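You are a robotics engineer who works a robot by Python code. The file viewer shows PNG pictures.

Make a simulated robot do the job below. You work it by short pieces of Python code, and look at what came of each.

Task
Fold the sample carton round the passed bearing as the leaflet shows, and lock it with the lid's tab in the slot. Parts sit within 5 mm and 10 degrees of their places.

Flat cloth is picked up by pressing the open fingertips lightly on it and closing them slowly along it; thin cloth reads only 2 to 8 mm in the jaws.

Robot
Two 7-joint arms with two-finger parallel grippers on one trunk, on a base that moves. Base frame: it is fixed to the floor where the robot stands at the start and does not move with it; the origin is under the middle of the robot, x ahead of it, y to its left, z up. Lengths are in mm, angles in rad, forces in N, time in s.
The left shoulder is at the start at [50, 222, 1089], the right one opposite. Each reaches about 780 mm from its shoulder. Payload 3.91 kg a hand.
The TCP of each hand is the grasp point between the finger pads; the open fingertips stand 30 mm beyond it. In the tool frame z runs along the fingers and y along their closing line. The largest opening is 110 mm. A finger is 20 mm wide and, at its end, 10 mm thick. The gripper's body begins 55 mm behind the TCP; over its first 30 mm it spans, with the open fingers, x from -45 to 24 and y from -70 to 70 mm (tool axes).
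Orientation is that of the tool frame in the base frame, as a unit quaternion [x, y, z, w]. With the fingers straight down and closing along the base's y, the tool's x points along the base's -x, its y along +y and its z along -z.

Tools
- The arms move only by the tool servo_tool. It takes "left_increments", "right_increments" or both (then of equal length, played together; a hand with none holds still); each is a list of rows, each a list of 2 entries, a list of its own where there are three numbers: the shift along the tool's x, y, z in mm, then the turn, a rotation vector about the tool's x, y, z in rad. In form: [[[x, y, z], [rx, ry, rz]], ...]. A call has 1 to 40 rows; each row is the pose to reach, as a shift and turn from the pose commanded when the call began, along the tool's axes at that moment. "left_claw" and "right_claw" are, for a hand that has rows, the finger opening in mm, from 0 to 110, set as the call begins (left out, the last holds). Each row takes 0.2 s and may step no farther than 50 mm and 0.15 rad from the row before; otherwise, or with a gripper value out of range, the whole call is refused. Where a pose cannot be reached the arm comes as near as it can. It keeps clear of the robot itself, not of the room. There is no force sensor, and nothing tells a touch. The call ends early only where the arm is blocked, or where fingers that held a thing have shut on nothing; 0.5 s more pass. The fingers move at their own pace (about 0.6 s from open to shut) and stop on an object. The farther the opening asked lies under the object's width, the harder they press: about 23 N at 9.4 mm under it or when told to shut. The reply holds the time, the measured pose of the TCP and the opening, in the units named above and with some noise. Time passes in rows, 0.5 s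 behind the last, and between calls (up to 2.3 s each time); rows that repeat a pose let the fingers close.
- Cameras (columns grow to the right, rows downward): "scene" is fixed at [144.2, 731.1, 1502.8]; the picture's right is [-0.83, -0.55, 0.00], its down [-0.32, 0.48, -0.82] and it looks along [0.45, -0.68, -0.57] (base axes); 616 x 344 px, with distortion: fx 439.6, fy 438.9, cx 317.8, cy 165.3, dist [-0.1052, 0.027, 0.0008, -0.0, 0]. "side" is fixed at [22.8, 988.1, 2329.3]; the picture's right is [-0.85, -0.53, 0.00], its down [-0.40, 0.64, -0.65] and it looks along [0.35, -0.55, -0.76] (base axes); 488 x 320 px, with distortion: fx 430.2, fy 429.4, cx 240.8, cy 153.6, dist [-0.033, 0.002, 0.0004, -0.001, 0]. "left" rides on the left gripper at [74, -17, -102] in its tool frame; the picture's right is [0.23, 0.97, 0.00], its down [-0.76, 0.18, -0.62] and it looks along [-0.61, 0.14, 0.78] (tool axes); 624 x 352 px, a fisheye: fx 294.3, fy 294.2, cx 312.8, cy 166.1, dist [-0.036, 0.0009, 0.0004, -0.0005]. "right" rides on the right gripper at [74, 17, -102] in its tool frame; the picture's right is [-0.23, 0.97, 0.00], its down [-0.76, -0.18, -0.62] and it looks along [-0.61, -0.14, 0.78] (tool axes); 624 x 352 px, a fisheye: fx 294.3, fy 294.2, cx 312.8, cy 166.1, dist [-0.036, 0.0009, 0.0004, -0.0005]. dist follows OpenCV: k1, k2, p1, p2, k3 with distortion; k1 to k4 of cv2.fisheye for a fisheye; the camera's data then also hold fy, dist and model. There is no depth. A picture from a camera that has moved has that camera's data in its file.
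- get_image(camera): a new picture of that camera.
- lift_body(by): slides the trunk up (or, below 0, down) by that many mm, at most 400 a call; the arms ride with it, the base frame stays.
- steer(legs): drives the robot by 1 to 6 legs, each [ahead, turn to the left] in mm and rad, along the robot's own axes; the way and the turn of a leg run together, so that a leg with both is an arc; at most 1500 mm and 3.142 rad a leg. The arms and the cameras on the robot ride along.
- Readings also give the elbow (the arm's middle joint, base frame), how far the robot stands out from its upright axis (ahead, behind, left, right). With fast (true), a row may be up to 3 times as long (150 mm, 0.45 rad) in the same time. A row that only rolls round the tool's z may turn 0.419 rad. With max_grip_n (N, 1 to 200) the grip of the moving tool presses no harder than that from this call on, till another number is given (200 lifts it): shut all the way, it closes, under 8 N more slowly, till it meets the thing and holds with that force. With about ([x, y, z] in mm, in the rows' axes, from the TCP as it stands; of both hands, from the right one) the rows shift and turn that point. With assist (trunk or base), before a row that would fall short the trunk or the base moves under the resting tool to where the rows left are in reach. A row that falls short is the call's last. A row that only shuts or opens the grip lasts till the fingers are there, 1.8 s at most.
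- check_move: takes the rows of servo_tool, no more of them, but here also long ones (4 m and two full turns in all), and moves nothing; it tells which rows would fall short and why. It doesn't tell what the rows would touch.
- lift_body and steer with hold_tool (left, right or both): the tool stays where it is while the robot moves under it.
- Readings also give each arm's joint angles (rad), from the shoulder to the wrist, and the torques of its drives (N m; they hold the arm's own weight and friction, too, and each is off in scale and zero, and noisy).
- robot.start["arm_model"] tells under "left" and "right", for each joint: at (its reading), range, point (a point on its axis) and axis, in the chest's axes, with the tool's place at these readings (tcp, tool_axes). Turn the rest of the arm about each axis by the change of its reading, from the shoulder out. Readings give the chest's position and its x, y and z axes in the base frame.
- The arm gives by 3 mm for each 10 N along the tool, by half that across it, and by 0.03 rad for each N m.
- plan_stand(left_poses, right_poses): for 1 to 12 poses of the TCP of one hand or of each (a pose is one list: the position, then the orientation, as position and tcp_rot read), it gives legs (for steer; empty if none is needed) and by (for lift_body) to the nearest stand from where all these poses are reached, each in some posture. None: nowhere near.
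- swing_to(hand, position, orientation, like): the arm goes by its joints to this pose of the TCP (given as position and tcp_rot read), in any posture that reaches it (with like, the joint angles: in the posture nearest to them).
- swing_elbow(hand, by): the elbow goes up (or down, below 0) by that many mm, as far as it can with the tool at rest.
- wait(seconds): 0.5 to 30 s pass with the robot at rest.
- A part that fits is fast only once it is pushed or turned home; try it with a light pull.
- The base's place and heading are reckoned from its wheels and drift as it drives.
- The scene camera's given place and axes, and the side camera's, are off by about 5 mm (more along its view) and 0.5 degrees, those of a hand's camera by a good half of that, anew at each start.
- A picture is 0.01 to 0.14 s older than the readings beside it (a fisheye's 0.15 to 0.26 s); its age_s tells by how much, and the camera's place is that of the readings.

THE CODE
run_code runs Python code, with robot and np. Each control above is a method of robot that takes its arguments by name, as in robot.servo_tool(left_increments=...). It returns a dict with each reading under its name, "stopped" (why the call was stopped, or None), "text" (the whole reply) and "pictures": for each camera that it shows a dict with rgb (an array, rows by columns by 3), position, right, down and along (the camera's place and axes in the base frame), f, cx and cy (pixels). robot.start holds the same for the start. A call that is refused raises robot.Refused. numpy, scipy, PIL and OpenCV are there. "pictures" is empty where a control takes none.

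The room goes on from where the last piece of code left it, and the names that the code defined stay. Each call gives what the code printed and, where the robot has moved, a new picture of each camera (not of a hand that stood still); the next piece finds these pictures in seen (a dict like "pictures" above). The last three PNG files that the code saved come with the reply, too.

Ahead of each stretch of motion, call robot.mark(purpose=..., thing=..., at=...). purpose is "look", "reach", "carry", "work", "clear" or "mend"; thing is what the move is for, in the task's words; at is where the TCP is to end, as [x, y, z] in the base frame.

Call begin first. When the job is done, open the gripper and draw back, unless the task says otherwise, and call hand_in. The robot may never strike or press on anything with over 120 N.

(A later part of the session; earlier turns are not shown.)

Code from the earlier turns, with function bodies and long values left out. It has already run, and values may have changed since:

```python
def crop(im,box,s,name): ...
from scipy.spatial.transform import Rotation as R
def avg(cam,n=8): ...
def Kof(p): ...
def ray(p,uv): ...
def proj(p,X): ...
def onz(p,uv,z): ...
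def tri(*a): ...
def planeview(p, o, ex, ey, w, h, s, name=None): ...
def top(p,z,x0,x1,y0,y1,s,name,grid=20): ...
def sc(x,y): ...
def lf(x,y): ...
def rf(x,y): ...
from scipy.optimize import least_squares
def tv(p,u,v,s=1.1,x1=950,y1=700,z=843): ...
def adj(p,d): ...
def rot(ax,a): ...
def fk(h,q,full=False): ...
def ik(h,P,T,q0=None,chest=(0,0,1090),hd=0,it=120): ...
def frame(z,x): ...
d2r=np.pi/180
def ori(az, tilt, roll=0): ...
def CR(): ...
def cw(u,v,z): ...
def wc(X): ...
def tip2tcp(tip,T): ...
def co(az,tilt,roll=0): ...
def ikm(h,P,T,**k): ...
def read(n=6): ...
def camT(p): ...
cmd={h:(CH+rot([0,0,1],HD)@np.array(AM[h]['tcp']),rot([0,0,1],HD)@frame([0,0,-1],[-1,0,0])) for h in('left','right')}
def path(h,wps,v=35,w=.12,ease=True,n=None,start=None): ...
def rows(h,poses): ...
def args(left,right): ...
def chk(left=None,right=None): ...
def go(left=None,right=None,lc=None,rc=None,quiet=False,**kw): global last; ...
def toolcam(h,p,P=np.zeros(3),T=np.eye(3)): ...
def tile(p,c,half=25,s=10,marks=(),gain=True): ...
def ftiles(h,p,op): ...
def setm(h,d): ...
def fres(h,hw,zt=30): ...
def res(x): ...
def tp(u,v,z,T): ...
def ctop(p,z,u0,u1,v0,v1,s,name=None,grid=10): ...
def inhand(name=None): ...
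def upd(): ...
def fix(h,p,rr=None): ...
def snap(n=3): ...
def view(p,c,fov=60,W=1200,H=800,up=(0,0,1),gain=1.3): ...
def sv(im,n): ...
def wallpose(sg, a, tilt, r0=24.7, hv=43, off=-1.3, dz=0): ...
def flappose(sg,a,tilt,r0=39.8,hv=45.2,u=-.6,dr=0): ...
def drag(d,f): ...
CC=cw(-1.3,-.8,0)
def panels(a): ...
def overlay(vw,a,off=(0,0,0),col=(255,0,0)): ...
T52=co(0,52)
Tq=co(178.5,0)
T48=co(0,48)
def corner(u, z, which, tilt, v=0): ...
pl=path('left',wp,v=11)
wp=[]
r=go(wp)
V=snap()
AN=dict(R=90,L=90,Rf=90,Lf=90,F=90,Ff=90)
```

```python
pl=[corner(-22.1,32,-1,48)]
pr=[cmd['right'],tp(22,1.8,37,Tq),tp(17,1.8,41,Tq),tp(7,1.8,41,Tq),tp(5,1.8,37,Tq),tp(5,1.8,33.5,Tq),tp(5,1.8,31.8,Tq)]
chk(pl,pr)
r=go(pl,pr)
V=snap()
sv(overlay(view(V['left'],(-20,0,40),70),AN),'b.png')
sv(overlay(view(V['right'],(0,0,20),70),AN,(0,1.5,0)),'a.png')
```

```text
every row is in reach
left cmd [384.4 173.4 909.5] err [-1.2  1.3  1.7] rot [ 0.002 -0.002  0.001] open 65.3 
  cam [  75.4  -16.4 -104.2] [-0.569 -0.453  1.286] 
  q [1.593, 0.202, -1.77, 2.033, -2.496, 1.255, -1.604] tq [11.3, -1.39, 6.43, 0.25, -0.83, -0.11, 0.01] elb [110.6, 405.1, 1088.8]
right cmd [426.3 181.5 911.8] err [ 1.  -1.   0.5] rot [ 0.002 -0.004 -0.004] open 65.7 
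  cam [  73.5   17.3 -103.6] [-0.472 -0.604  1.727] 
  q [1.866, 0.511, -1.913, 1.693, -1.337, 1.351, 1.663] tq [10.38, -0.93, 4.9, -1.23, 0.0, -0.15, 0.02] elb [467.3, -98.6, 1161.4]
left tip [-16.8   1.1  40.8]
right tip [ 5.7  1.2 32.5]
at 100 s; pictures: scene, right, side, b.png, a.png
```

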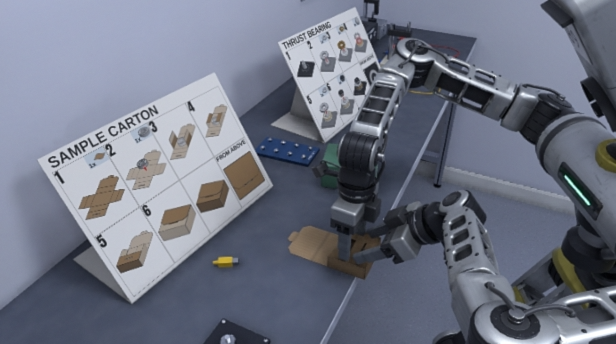

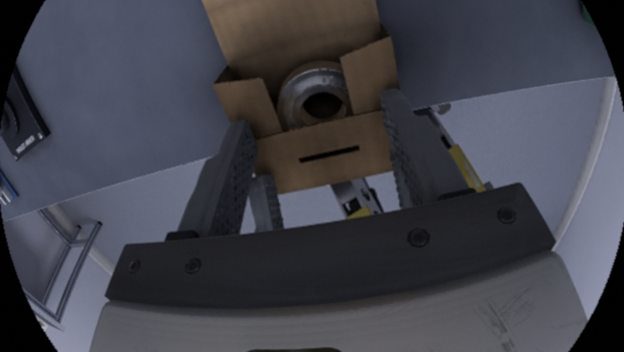

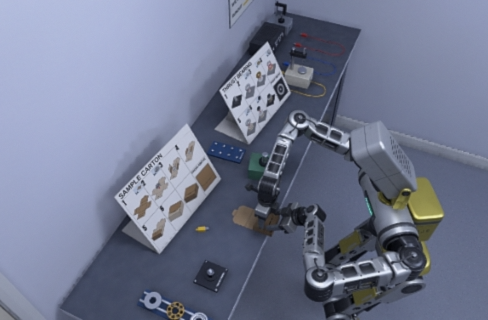

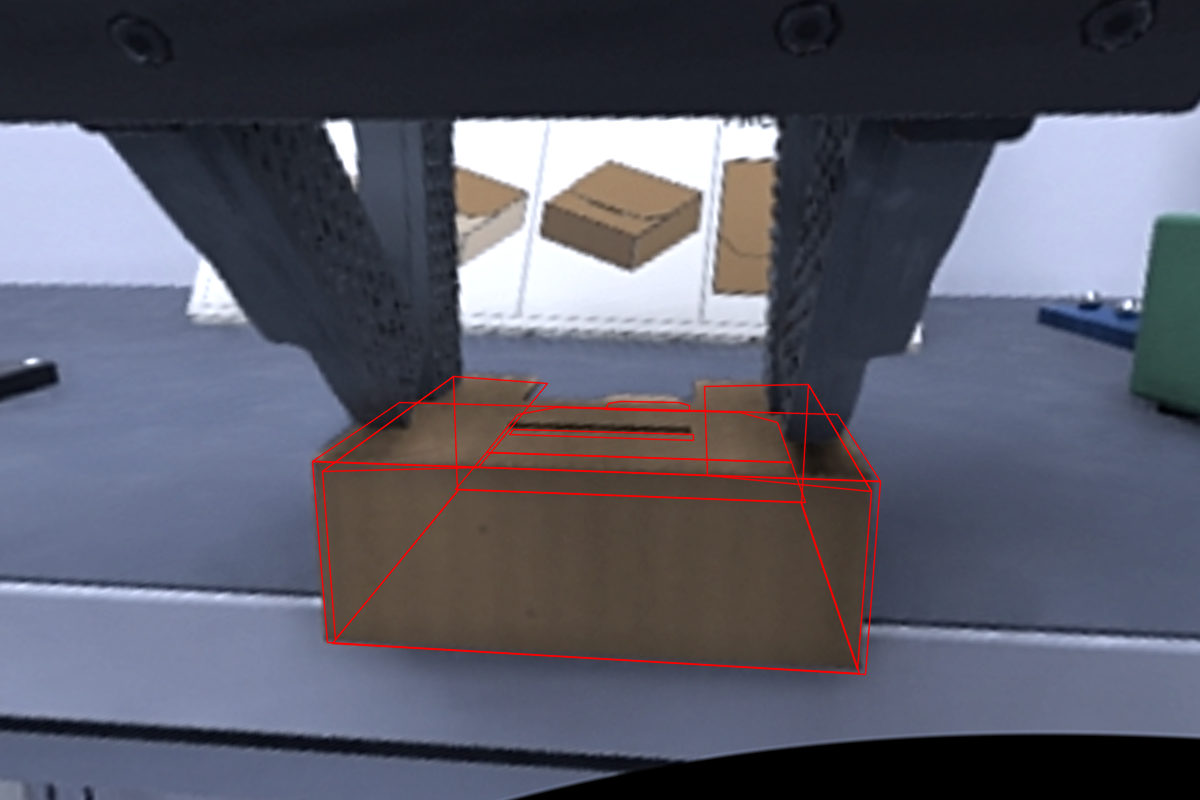

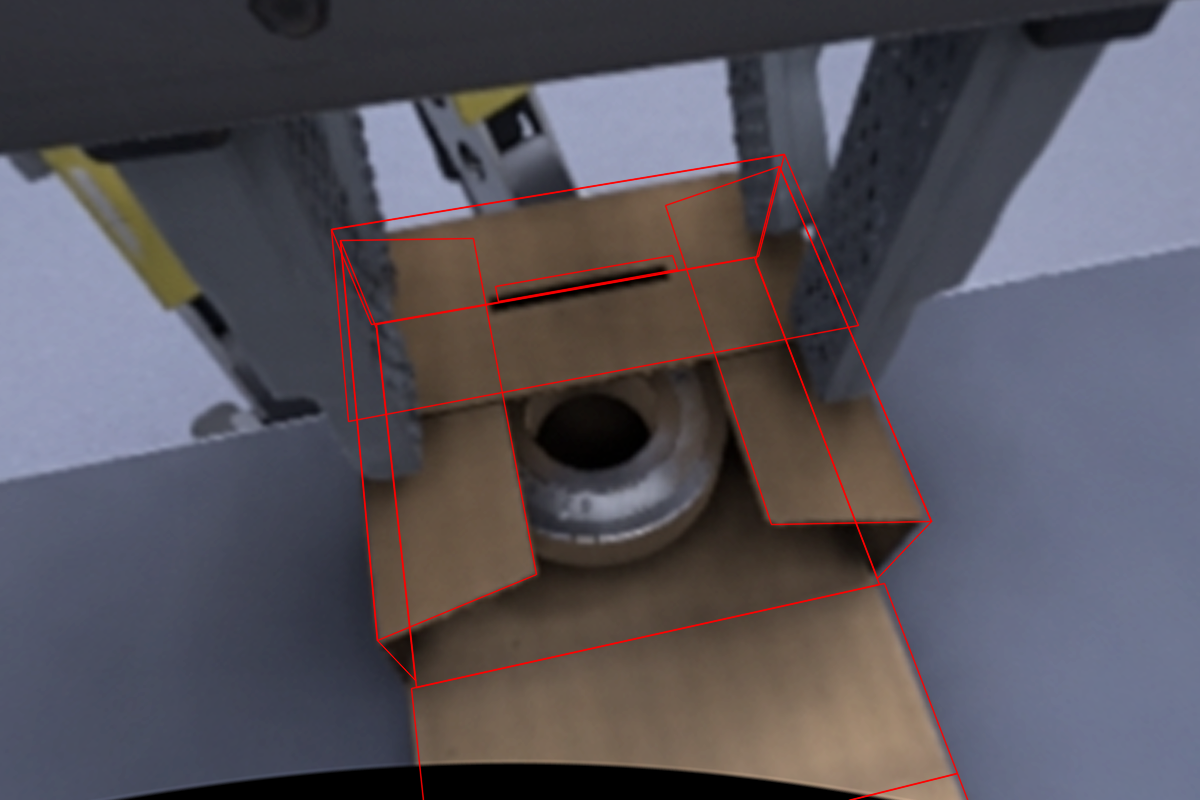

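```python
robot.mark(purpose='reach',thing="carton's front end",at=list(tp(-23,0,21,T48)[0]))
go([tp(-17,0,44.5,T48)],quiet=True)
r=go([tp(-19,0,45,T48)]*2+path('left',[tp(-22.5,-.3,20.5,T48)],n=4,start=tp(-19,0,45,T48)),lc=99)
V=snap()
sv(overlay(view(V['left'],(-20,0,20),70),AN),'b.png')
sv(overlay(view(V['right'],(0,0,20),70),AN,(0,1.5,0)),'a.png')
```

```text
left cmd [377.4 172.1 890.6] err [-1.3  0.1  1.2] rot [-0.001 -0.003 -0.002] open 99.0 
  cam [  74.8  -16.8 -101.9] [-0.57  -0.452  1.286] 
  q [1.557, 0.202, -1.808, 2.046, -2.559, 1.258, -1.569] tq [11.65, -1.59, 6.45, 0.53, -0.86, -0.04, 0.0] elb [112.8, 403.7, 1078.1]
left tip [-23.3  -0.1  21.2]
right tip [ 5.7  1.2 32.4]
at 102 s; pictures: scene, left, side, b.png, a.png
```

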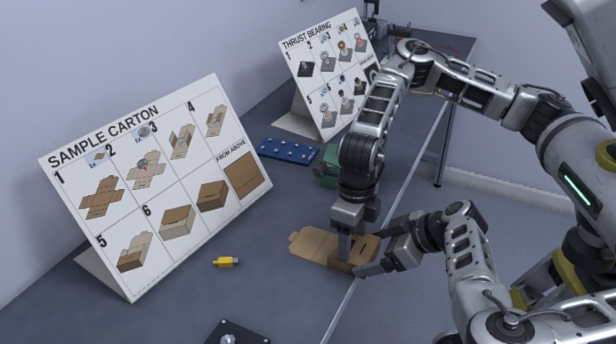

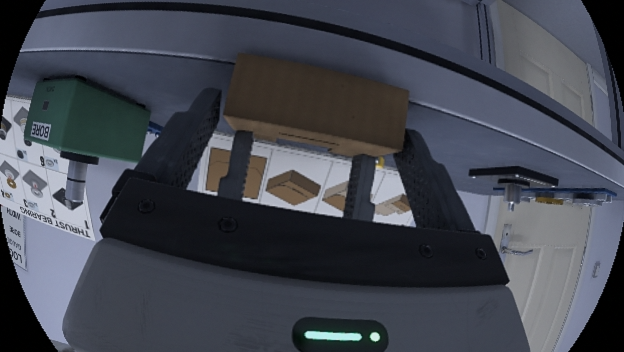

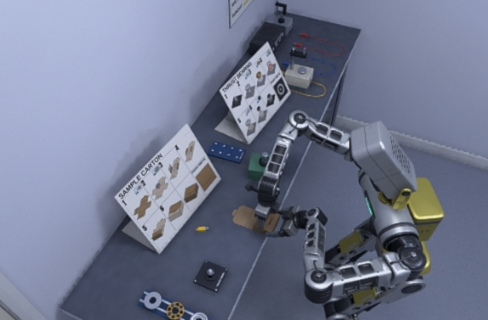

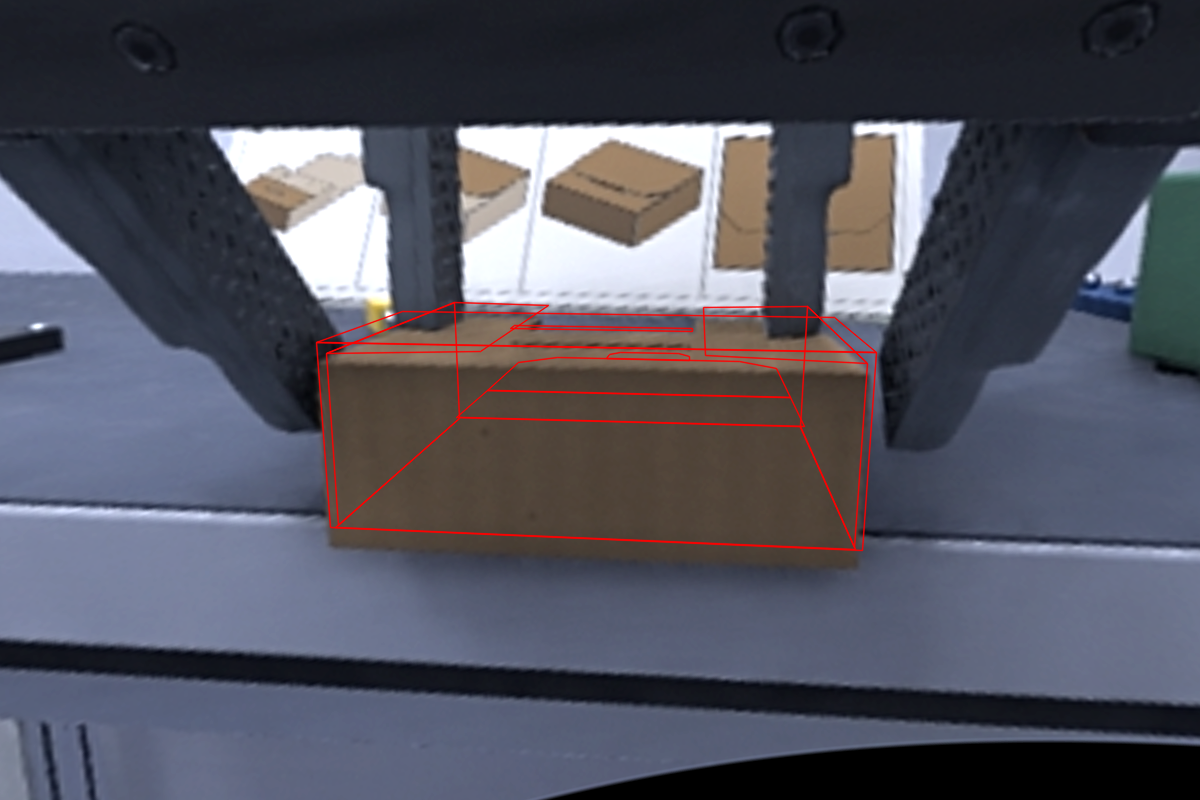

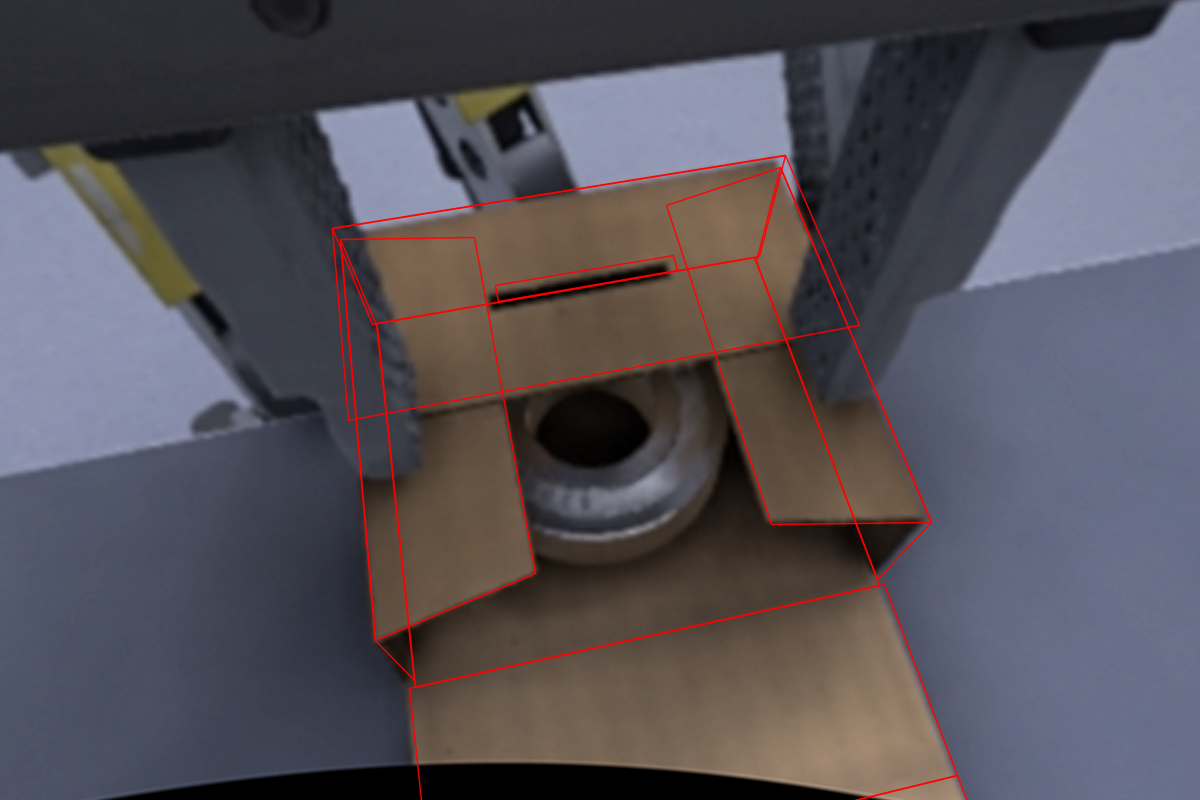

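```python
r=go([cmd['left']],lc=81)
def RT(lb,lr=0):
    # right hand, closing along u; lb: lean back (deg), lr: lean to the right about the closing line
    return CR()@rot([0,1,0],lb*d2r)@rot([1,0,0],lr*d2r)@CR().T@co(-90,0)
def pad(u,z,lb,g,which=1,lr=0,v=0):
    # pose with the tip edge of the back (+1) or front (-1) pad at u,z
    T=RT(lb,lr);return (cw(u,v,z)-which*g/2*T[:,1]-30*T[:,2],T)
print(CR().T@RT(22,12))
pr=path('right',[tp(8,1.8,45,Tq),tp(50,0,55,co(205,0)),pad(148,24,18,55,lr=10),pad(153,9,22,55,lr=12)],w=.13)
print(len(pr));chk(right=pr)
robot.mark(purpose='reach',thing="carton's lid",at=list(pr[-1][0]))
r=go(right=pr[:3])
V=snap()
sv(overlay(view(V['left'],(-20,0,20),70),AN),'b.png')
sv(overlay(view(V['right'],(0,0,20),70),AN,(0,1.5,0)),'a.png')
```

```text
left cmd [377.4 172.1 890.6] err [-1.3  0.   1.4] rot [-0.    -0.003  0.   ] open 89.1 
  cam [  74.6  -16.8 -102. ] [-0.57  -0.452  1.287] 
  q [1.557, 0.202, -1.808, 2.046, -2.559, 1.258, -1.571] tq [11.97, -1.84, 6.61, 0.61, -0.64, 0.02, -0.02] elb [112.8, 403.7, 1078.1]
[[ 0.078  0.927 -0.366]
 [ 0.978 -0.     0.208]
 [ 0.193 -0.375 -0.907]]
18
every row is in reach
right cmd [441.1 183.3 930.8] err [ 1.4 -1.7 -0.4] rot [0.    0.    0.001] open 65.6 
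  cam [  76.    18.3 -101.8] [-0.48  -0.603  1.723] 
  q [1.876, 0.518, -1.881, 1.634, -1.314, 1.405, 1.456] tq [12.24, 0.03, 6.38, -1.58, -0.06, 0.08, 0.03] elb [465.4, -97.7, 1161.8]
left tip [-23.1  -0.7  22.1]
right tip [21.4 -0.2 50.4]
at 104 s; pictures: scene, right, left, side, b.png, a.png
```

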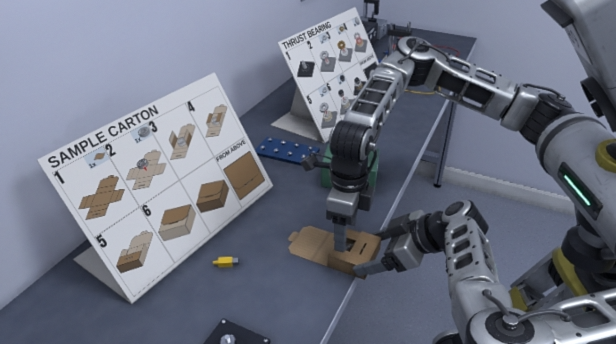

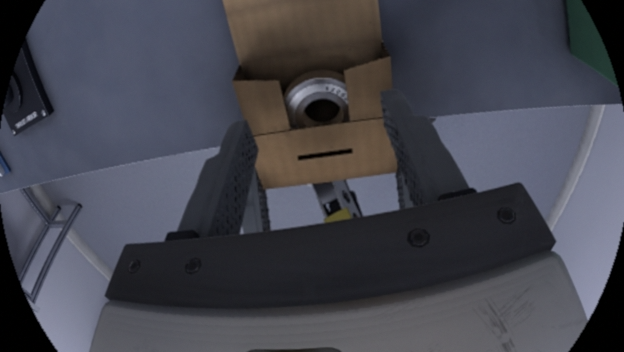

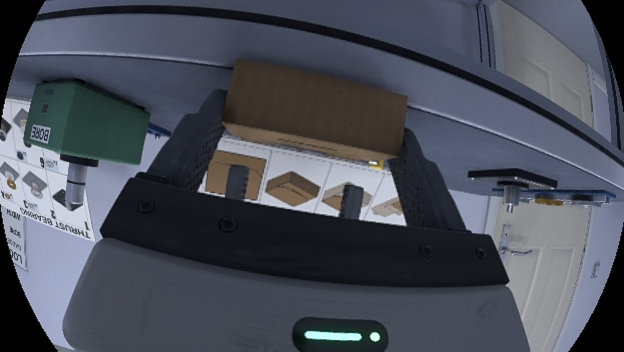

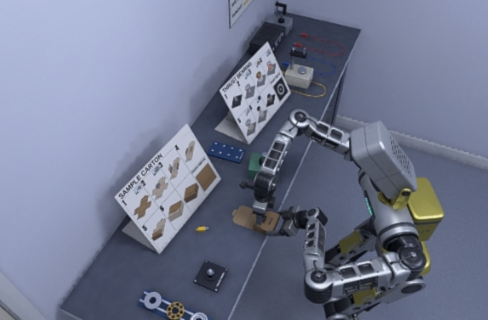

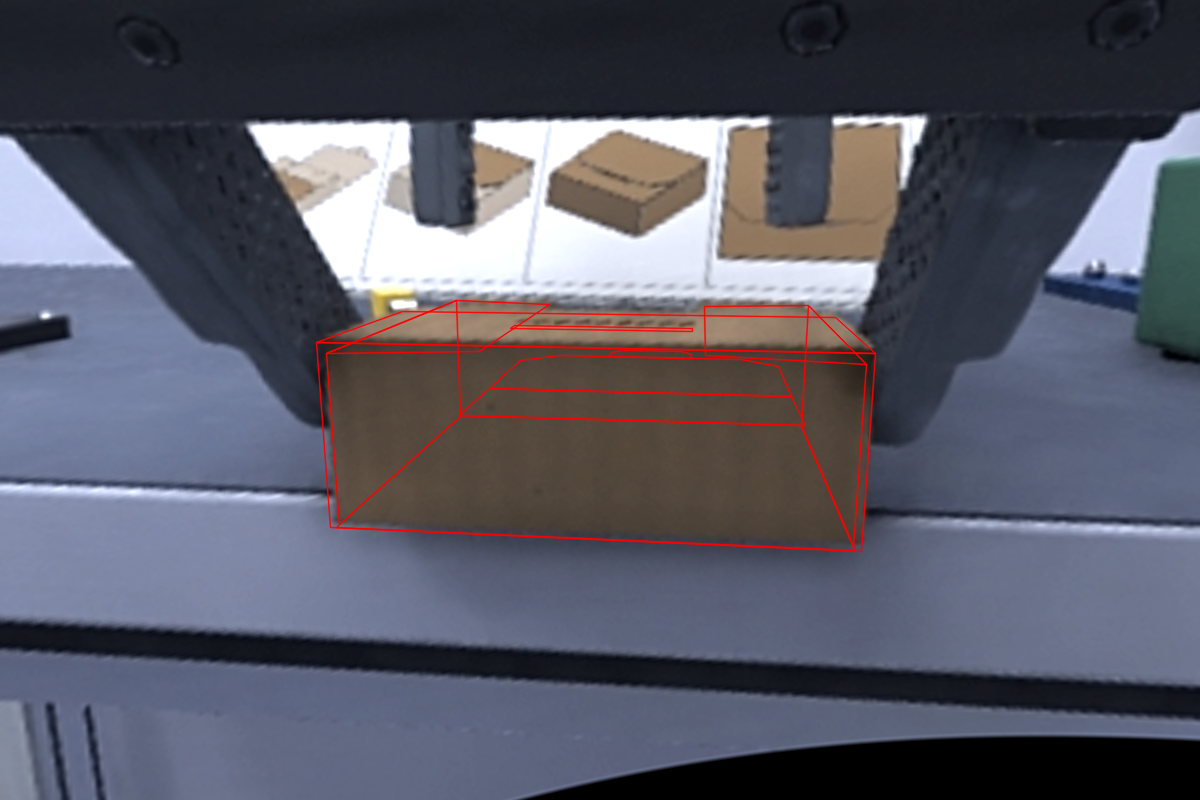

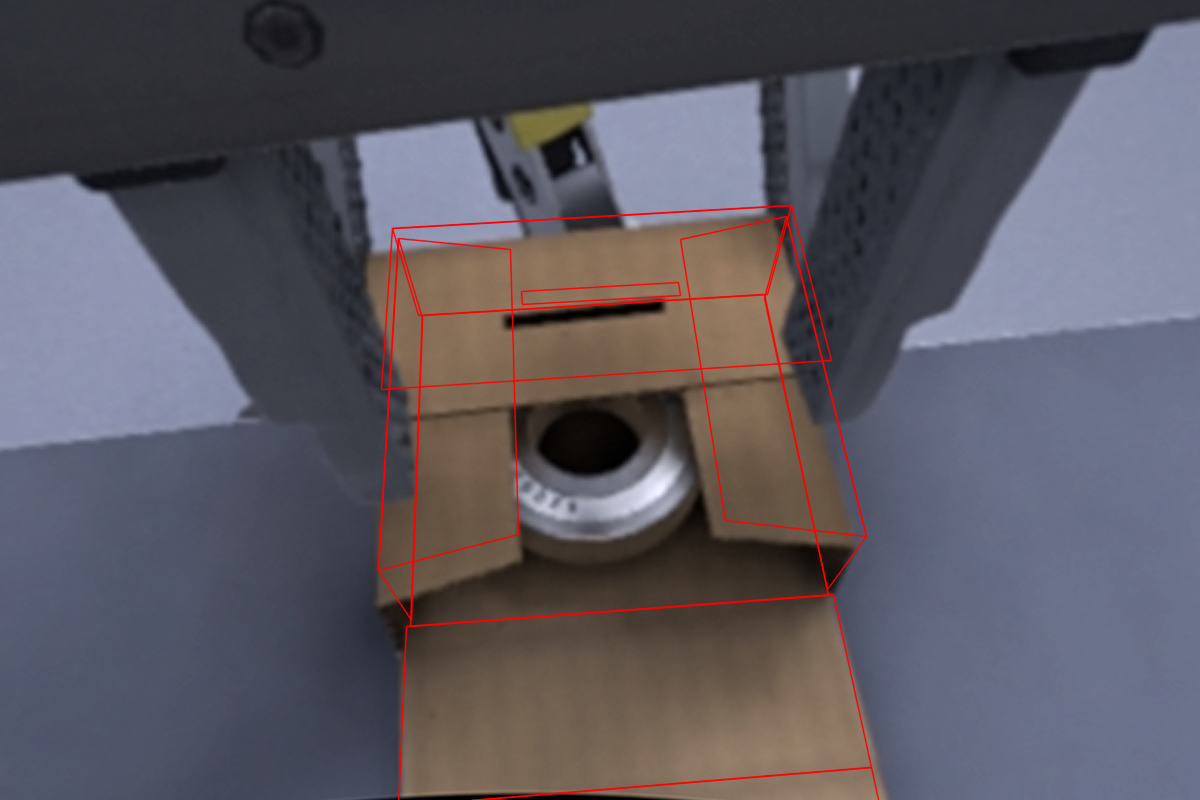

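```python
V=snap()
sv(overlay(view(V['left'],(-20,0,20),70),AN),'b.png')
sv(overlay(view(V['right'],(0,0,20),70),AN,(0,0,0)),'a.png')
```

```text
left tip [-23.1  -0.7  22.1]
right tip [21.4 -0.2 50.4]
at 104 s; pictures: b.png, a.png
```

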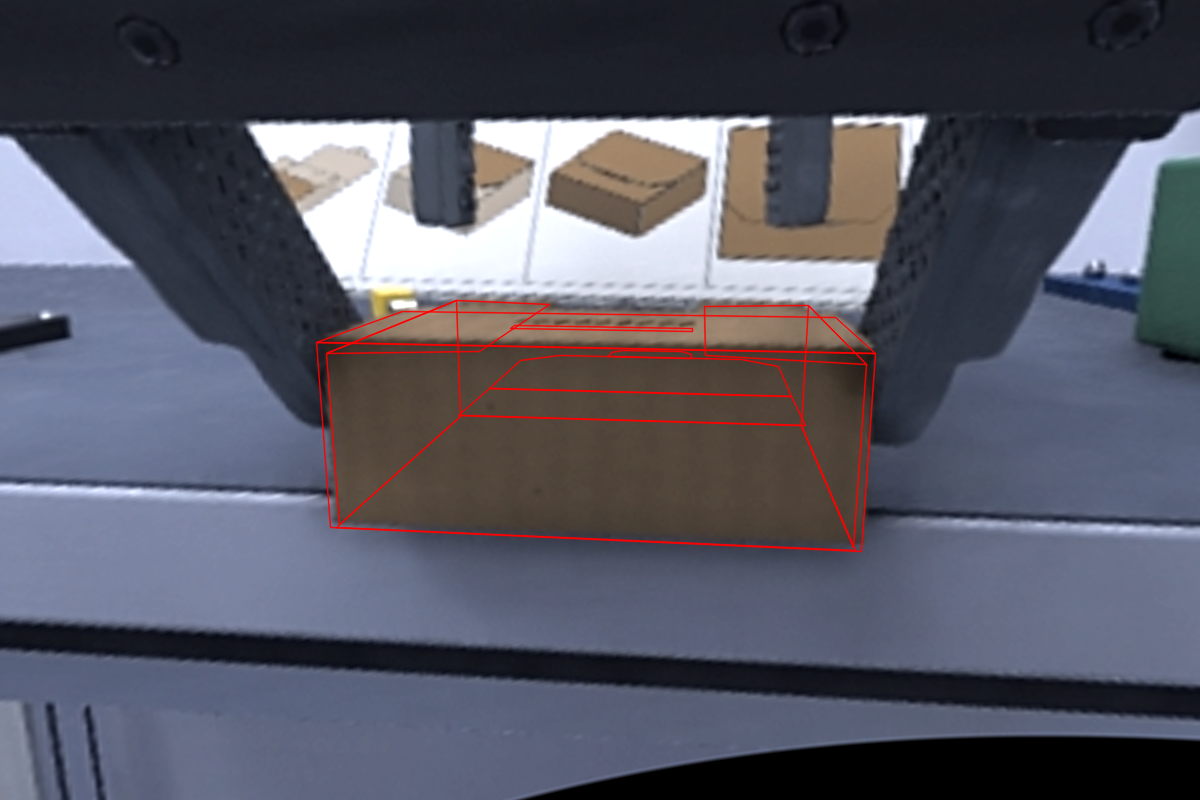

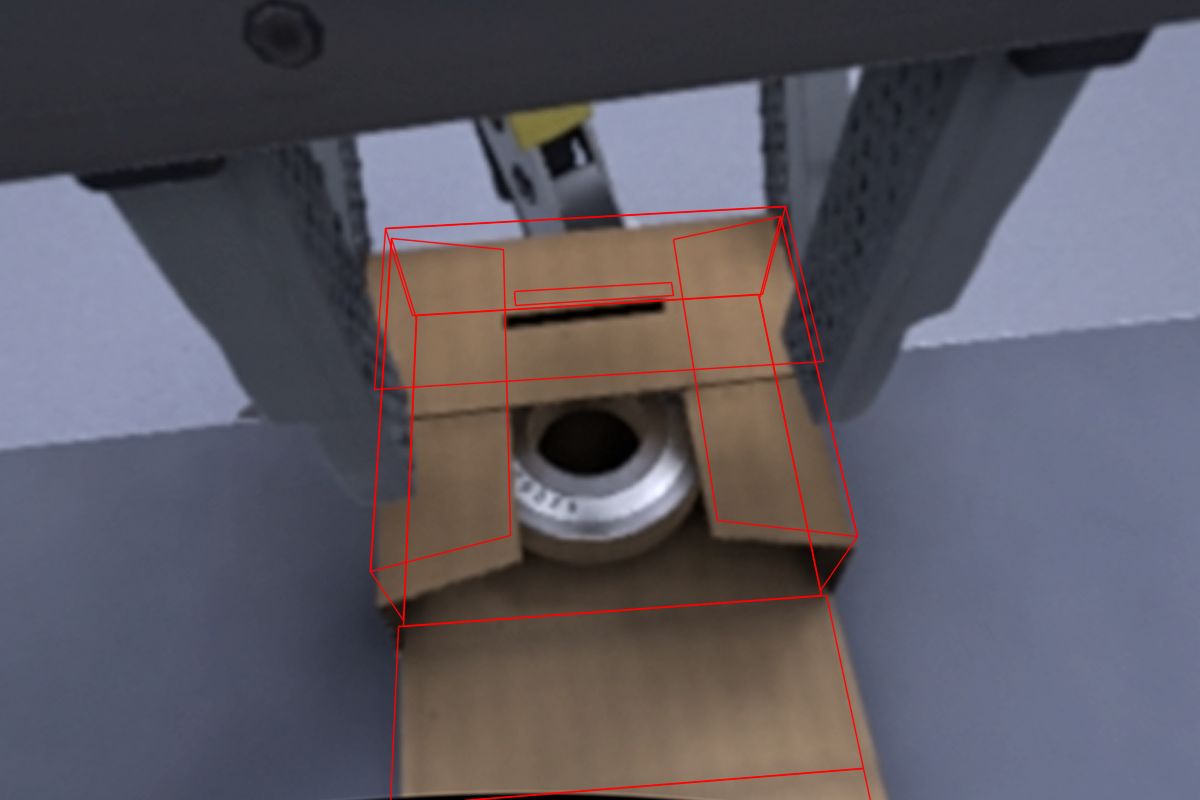

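```python
r=go(right=pr[3:]+[pr[-1]],rc=55)
V=snap()
def padpos(V,g):
    P,T=V['right']['P'],V['right']['T'];return [wc(P+30*T[:,2]+s*g/2*T[:,1]).round(1) for s in(1,-1)]
print(padpos(V,55))
sv(overlay(view(V['right'],(70,0,10),90),AN),'a.png')
ctop(V['right'],1.5,20,180,-60,60,5,'b.png')
```

```text
right cmd [559.6 193.3 896.5] err [-0.5 -0.9 -0.9] rot [ 0.005 -0.     0.002] open 55.0 
  cam [  74.2   16.4 -102.7] [-0.475 -0.598  1.724] 
  q [1.55, 0.443, -1.609, 0.801, -1.122, 1.597, -0.656] tq [14.97, 0.4, 4.97, -0.06, 0.5, 0.0, 0.09] elb [469.2, -73.6, 1081.8]
left tip [-23.1  -0.7  21.9]
right tip [127.1  -0.1  18.8]
[array([152.6,  -0. ,   8.5]), array([101.6,  -0.1,  29.1])]
at 107 s; pictures: scene, right, side, a.png, b.png
```

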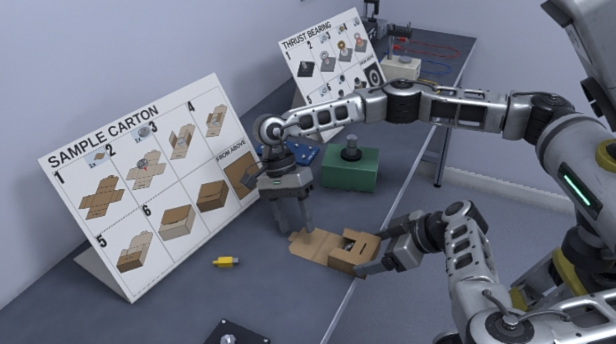

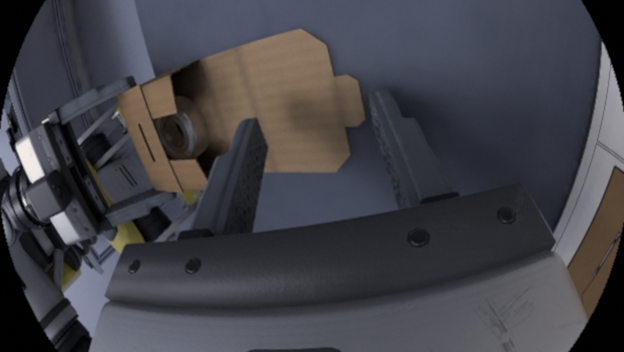

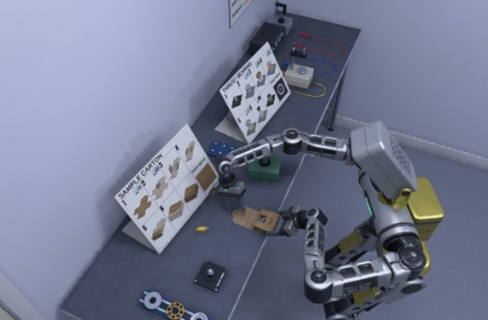

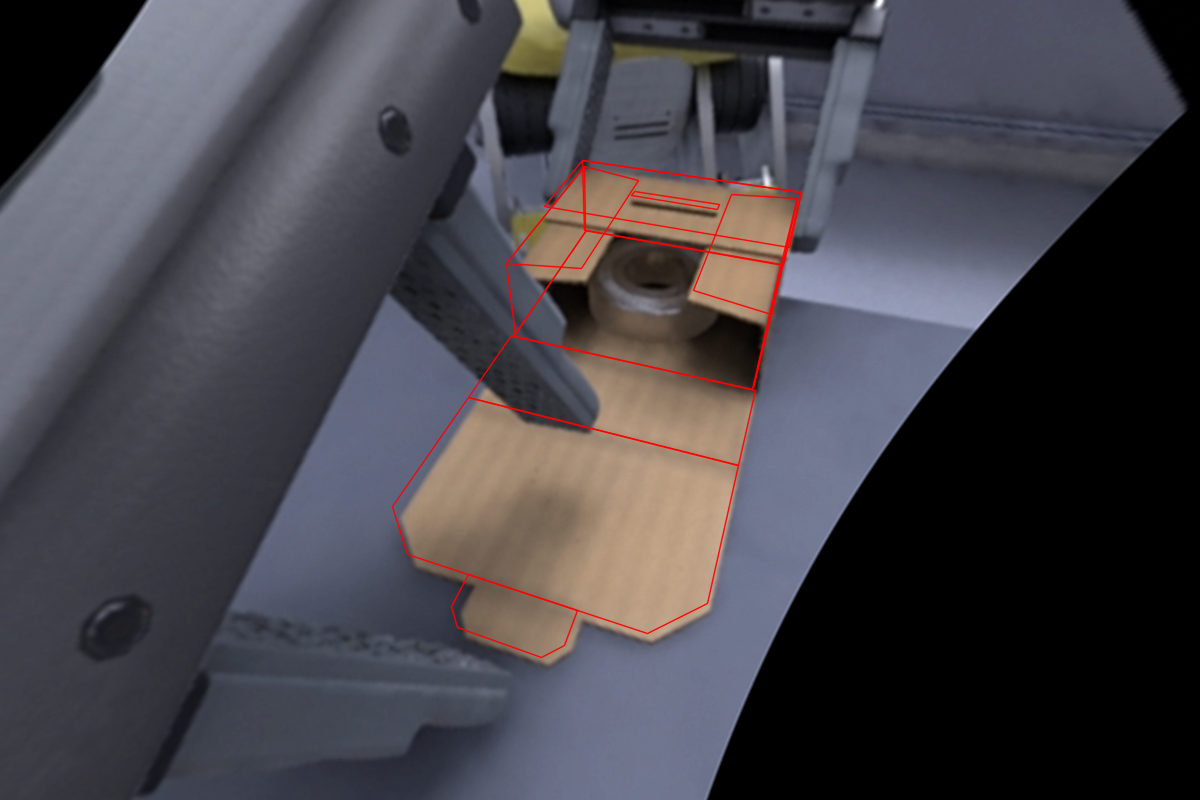

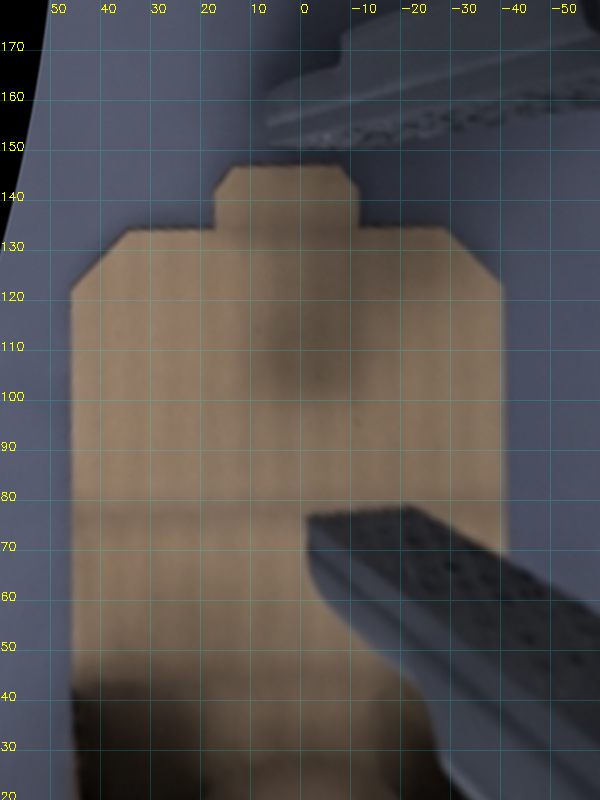

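```python
vw=view(V['right'],(70,0,10),90)
def pnp(vw,PT,rs=.01):
    X=np.array([p[0] for p in PT],float);U=np.array([p[1] for p in PT],float)
    def res(d):
        Y=X@R.from_rotvec(d[3:]).as_matrix().T+d[:3]
        return np.r_[((proj(vw,CC+Y@CR().T)-U)/1.5).ravel(),d[3:]/rs]
    s=least_squares(res,np.zeros(6),x_scale='jac');print('fit',s.x,round(s.cost,1));return s.x
d=pnp(vw,[((120,-45,1.5),(401,517)),((132,-33,1.5),(417,566)),((132,33,1.5),(652,640)),((120,45,1.5),(711,608)),((145.3,-11,1.5),(467,636)),((145.3,11,1.5),(548,663)),((-39,-45,33),(584,168)),((-39,45,33),(799,198)),((39,45,1),(757,391))])
for p in padpos(V,55):print(R.from_rotvec(d[3:]).inv().apply(p-d[:3]))
crop(V['right']['rgb'],(90,10,430,230),4.5,'a.png')
sv(overlay(view(V['left'],(-20,0,20),70),AN),'b.png')
```

```text
fit [-0.59   0.715 -3.035  0.013  0.017  0.005] 6.5
[152.964  -1.305  14.185]
[101.617  -0.886  33.902]
at 107 s; pictures: a.png, b.png
```

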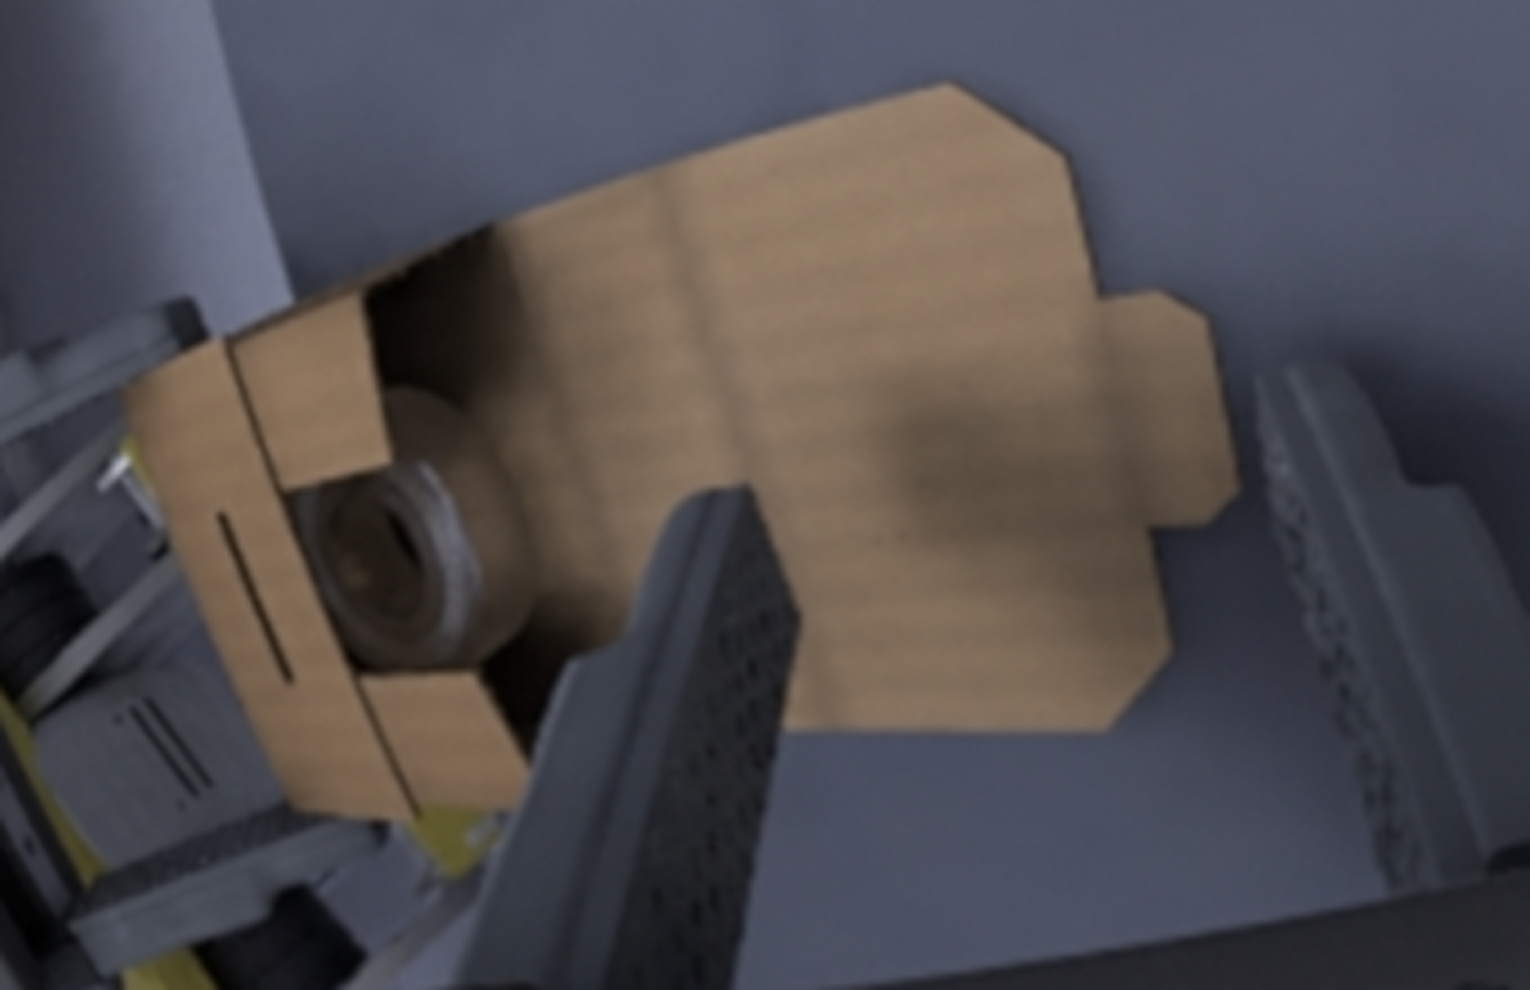

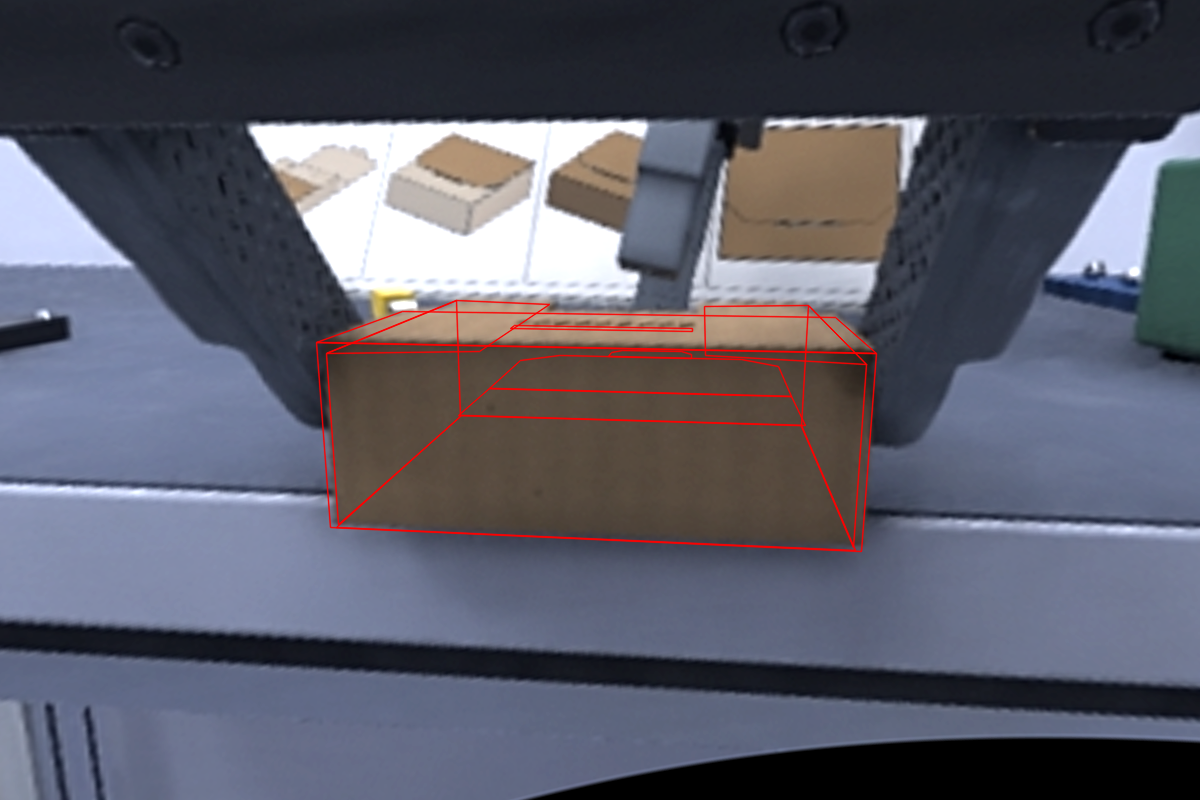

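```python
PL0,TL0=cmd['left']
def tiltL(b):
    Q=CR()@rot([0,1,0],-b*d2r)@CR().T;E=cw(-20,0,-1.2)
    return (E+Q@(PL0-E),Q@TL0)
def tipat(b,e,ch=105.3):
    H=np.array([-20+60*np.cos(b*d2r),.75+60*np.sin(b*d2r)])
    return H+ch*np.array([np.cos(e*d2r),np.sin(e*d2r)])
def push(b,e,s,lb,gap,lr):
    t=tipat(b,e);up=np.array([np.sin(lb*d2r),np.cos(lb*d2r)]);nb=np.array([np.cos(lb*d2r),-np.sin(lb*d2r)])
    p=t-s*up+gap*nb;print(b,e,p.round(1));return pad(p[0],p[1],lb,55,lr=lr)
seq=[(9,9,22,22,3,12),(9,12,20,22,1.6,12),(9,17,17.5,22,.6,12),(7.5,23,15,21,.3,11),(4.5,29,13,19,.3,9),(1.5,35,12,16,.3,6),(0,39,11.5,13,.3,4),(0,41,11.5,11,.3,3)]
pl=[tiltL(b) for b in(2,5.5,8.5)]+[tiltL(x[0]) for x in seq]
pr=[pad(151,7.5,22,55,lr=12),pad(149,7.3,22,55,lr=12),pad(144,7.2,22,55,lr=12)]+[push(*x) for x in seq]
chk(pl,pr)
```

```text
9 9 [137.8   5.1]
9 12 [136.3  12.9]
9 17 [134.   24.5]
7.5 23 [131.3  35.6]
4.5 29 [128.   44.1]
1.5 35 [123.2  51.1]
0 39 [119.5  55.7]
0 41 [117.6  58.5]
every row is in reach
at 107 s; pictures: scene, side
```

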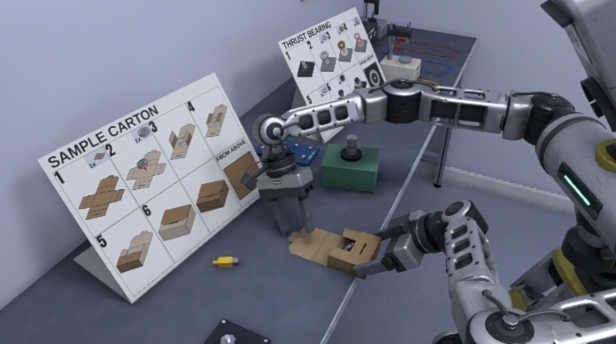

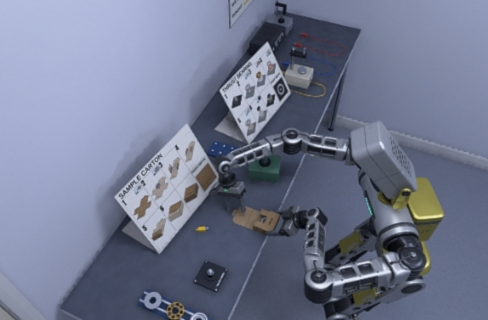

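```python
seq[0]=(9,9,19.5,22,3,12);seq[1]=(9,12,18.5,22,1.6,12);seq[2]=(9,17,17,22,.6,12)
pr=[pad(151,7.5,22,55,lr=12),pad(149,7.5,22,55,lr=12),pad(144,7.5,22,55,lr=12)]+[push(*x) for x in seq]
robot.mark(purpose='work',thing="carton's lid",at=list(pr[-1][0]))
r=go(pl,pr)
V=snap();print(padpos(V,55))
AN.update(F=92,Ff=88,B=40,Bf=2)
vw=view(V['right'],(60,0,30),90)
sv(overlay(vw,AN),'a.png')
sv(overlay(view(V['left'],(-20,0,30),70),AN),'b.png')
```

```text
9 9 [138.7   7.4]
9 12 [136.8  14.3]
9 17 [134.1  24.9]
7.5 23 [131.3  35.6]
4.5 29 [128.   44.1]
1.5 35 [123.2  51.1]
0 39 [119.5  55.7]
0 41 [117.6  58.5]
left cmd [377.4 172.1 890.6] err [-1.7 -0.4  1.4] rot [ 0.001 -0.005  0.003] open 89.0 
  cam [  75.4  -18.8 -103.8] [-0.571 -0.454  1.286] 
  q [1.559, 0.201, -1.81, 2.047, -2.564, 1.262, -1.564] tq [10.99, -0.42, 5.64, 0.2, -0.63, 0.09, -0.1] elb [115.0, 404.4, 1079.5]
right cmd [517.1 191.7 943.1] err [ 0.1 -0.7  0.1] rot [ 0.005 -0.005  0.001] open 55.0 
  cam [  72.8   16.2 -103.4] [-0.48  -0.593  1.724] 
  q [1.724, 0.499, -1.705, 1.187, -1.229, 1.58, -0.368] tq [14.18, -0.29, 5.67, -0.41, 0.35, 0.12, 0.11] elb [470.2, -91.7, 1126.5]
left tip [-24.2  -1.   21.7]
right tip [90.8 -0.5 63.9]
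[array([117.9,  -0.5,  58.9]), array([63.8, -0.6, 69. ])]
at 110 s; pictures: scene, right, side, a.png, b.png
```

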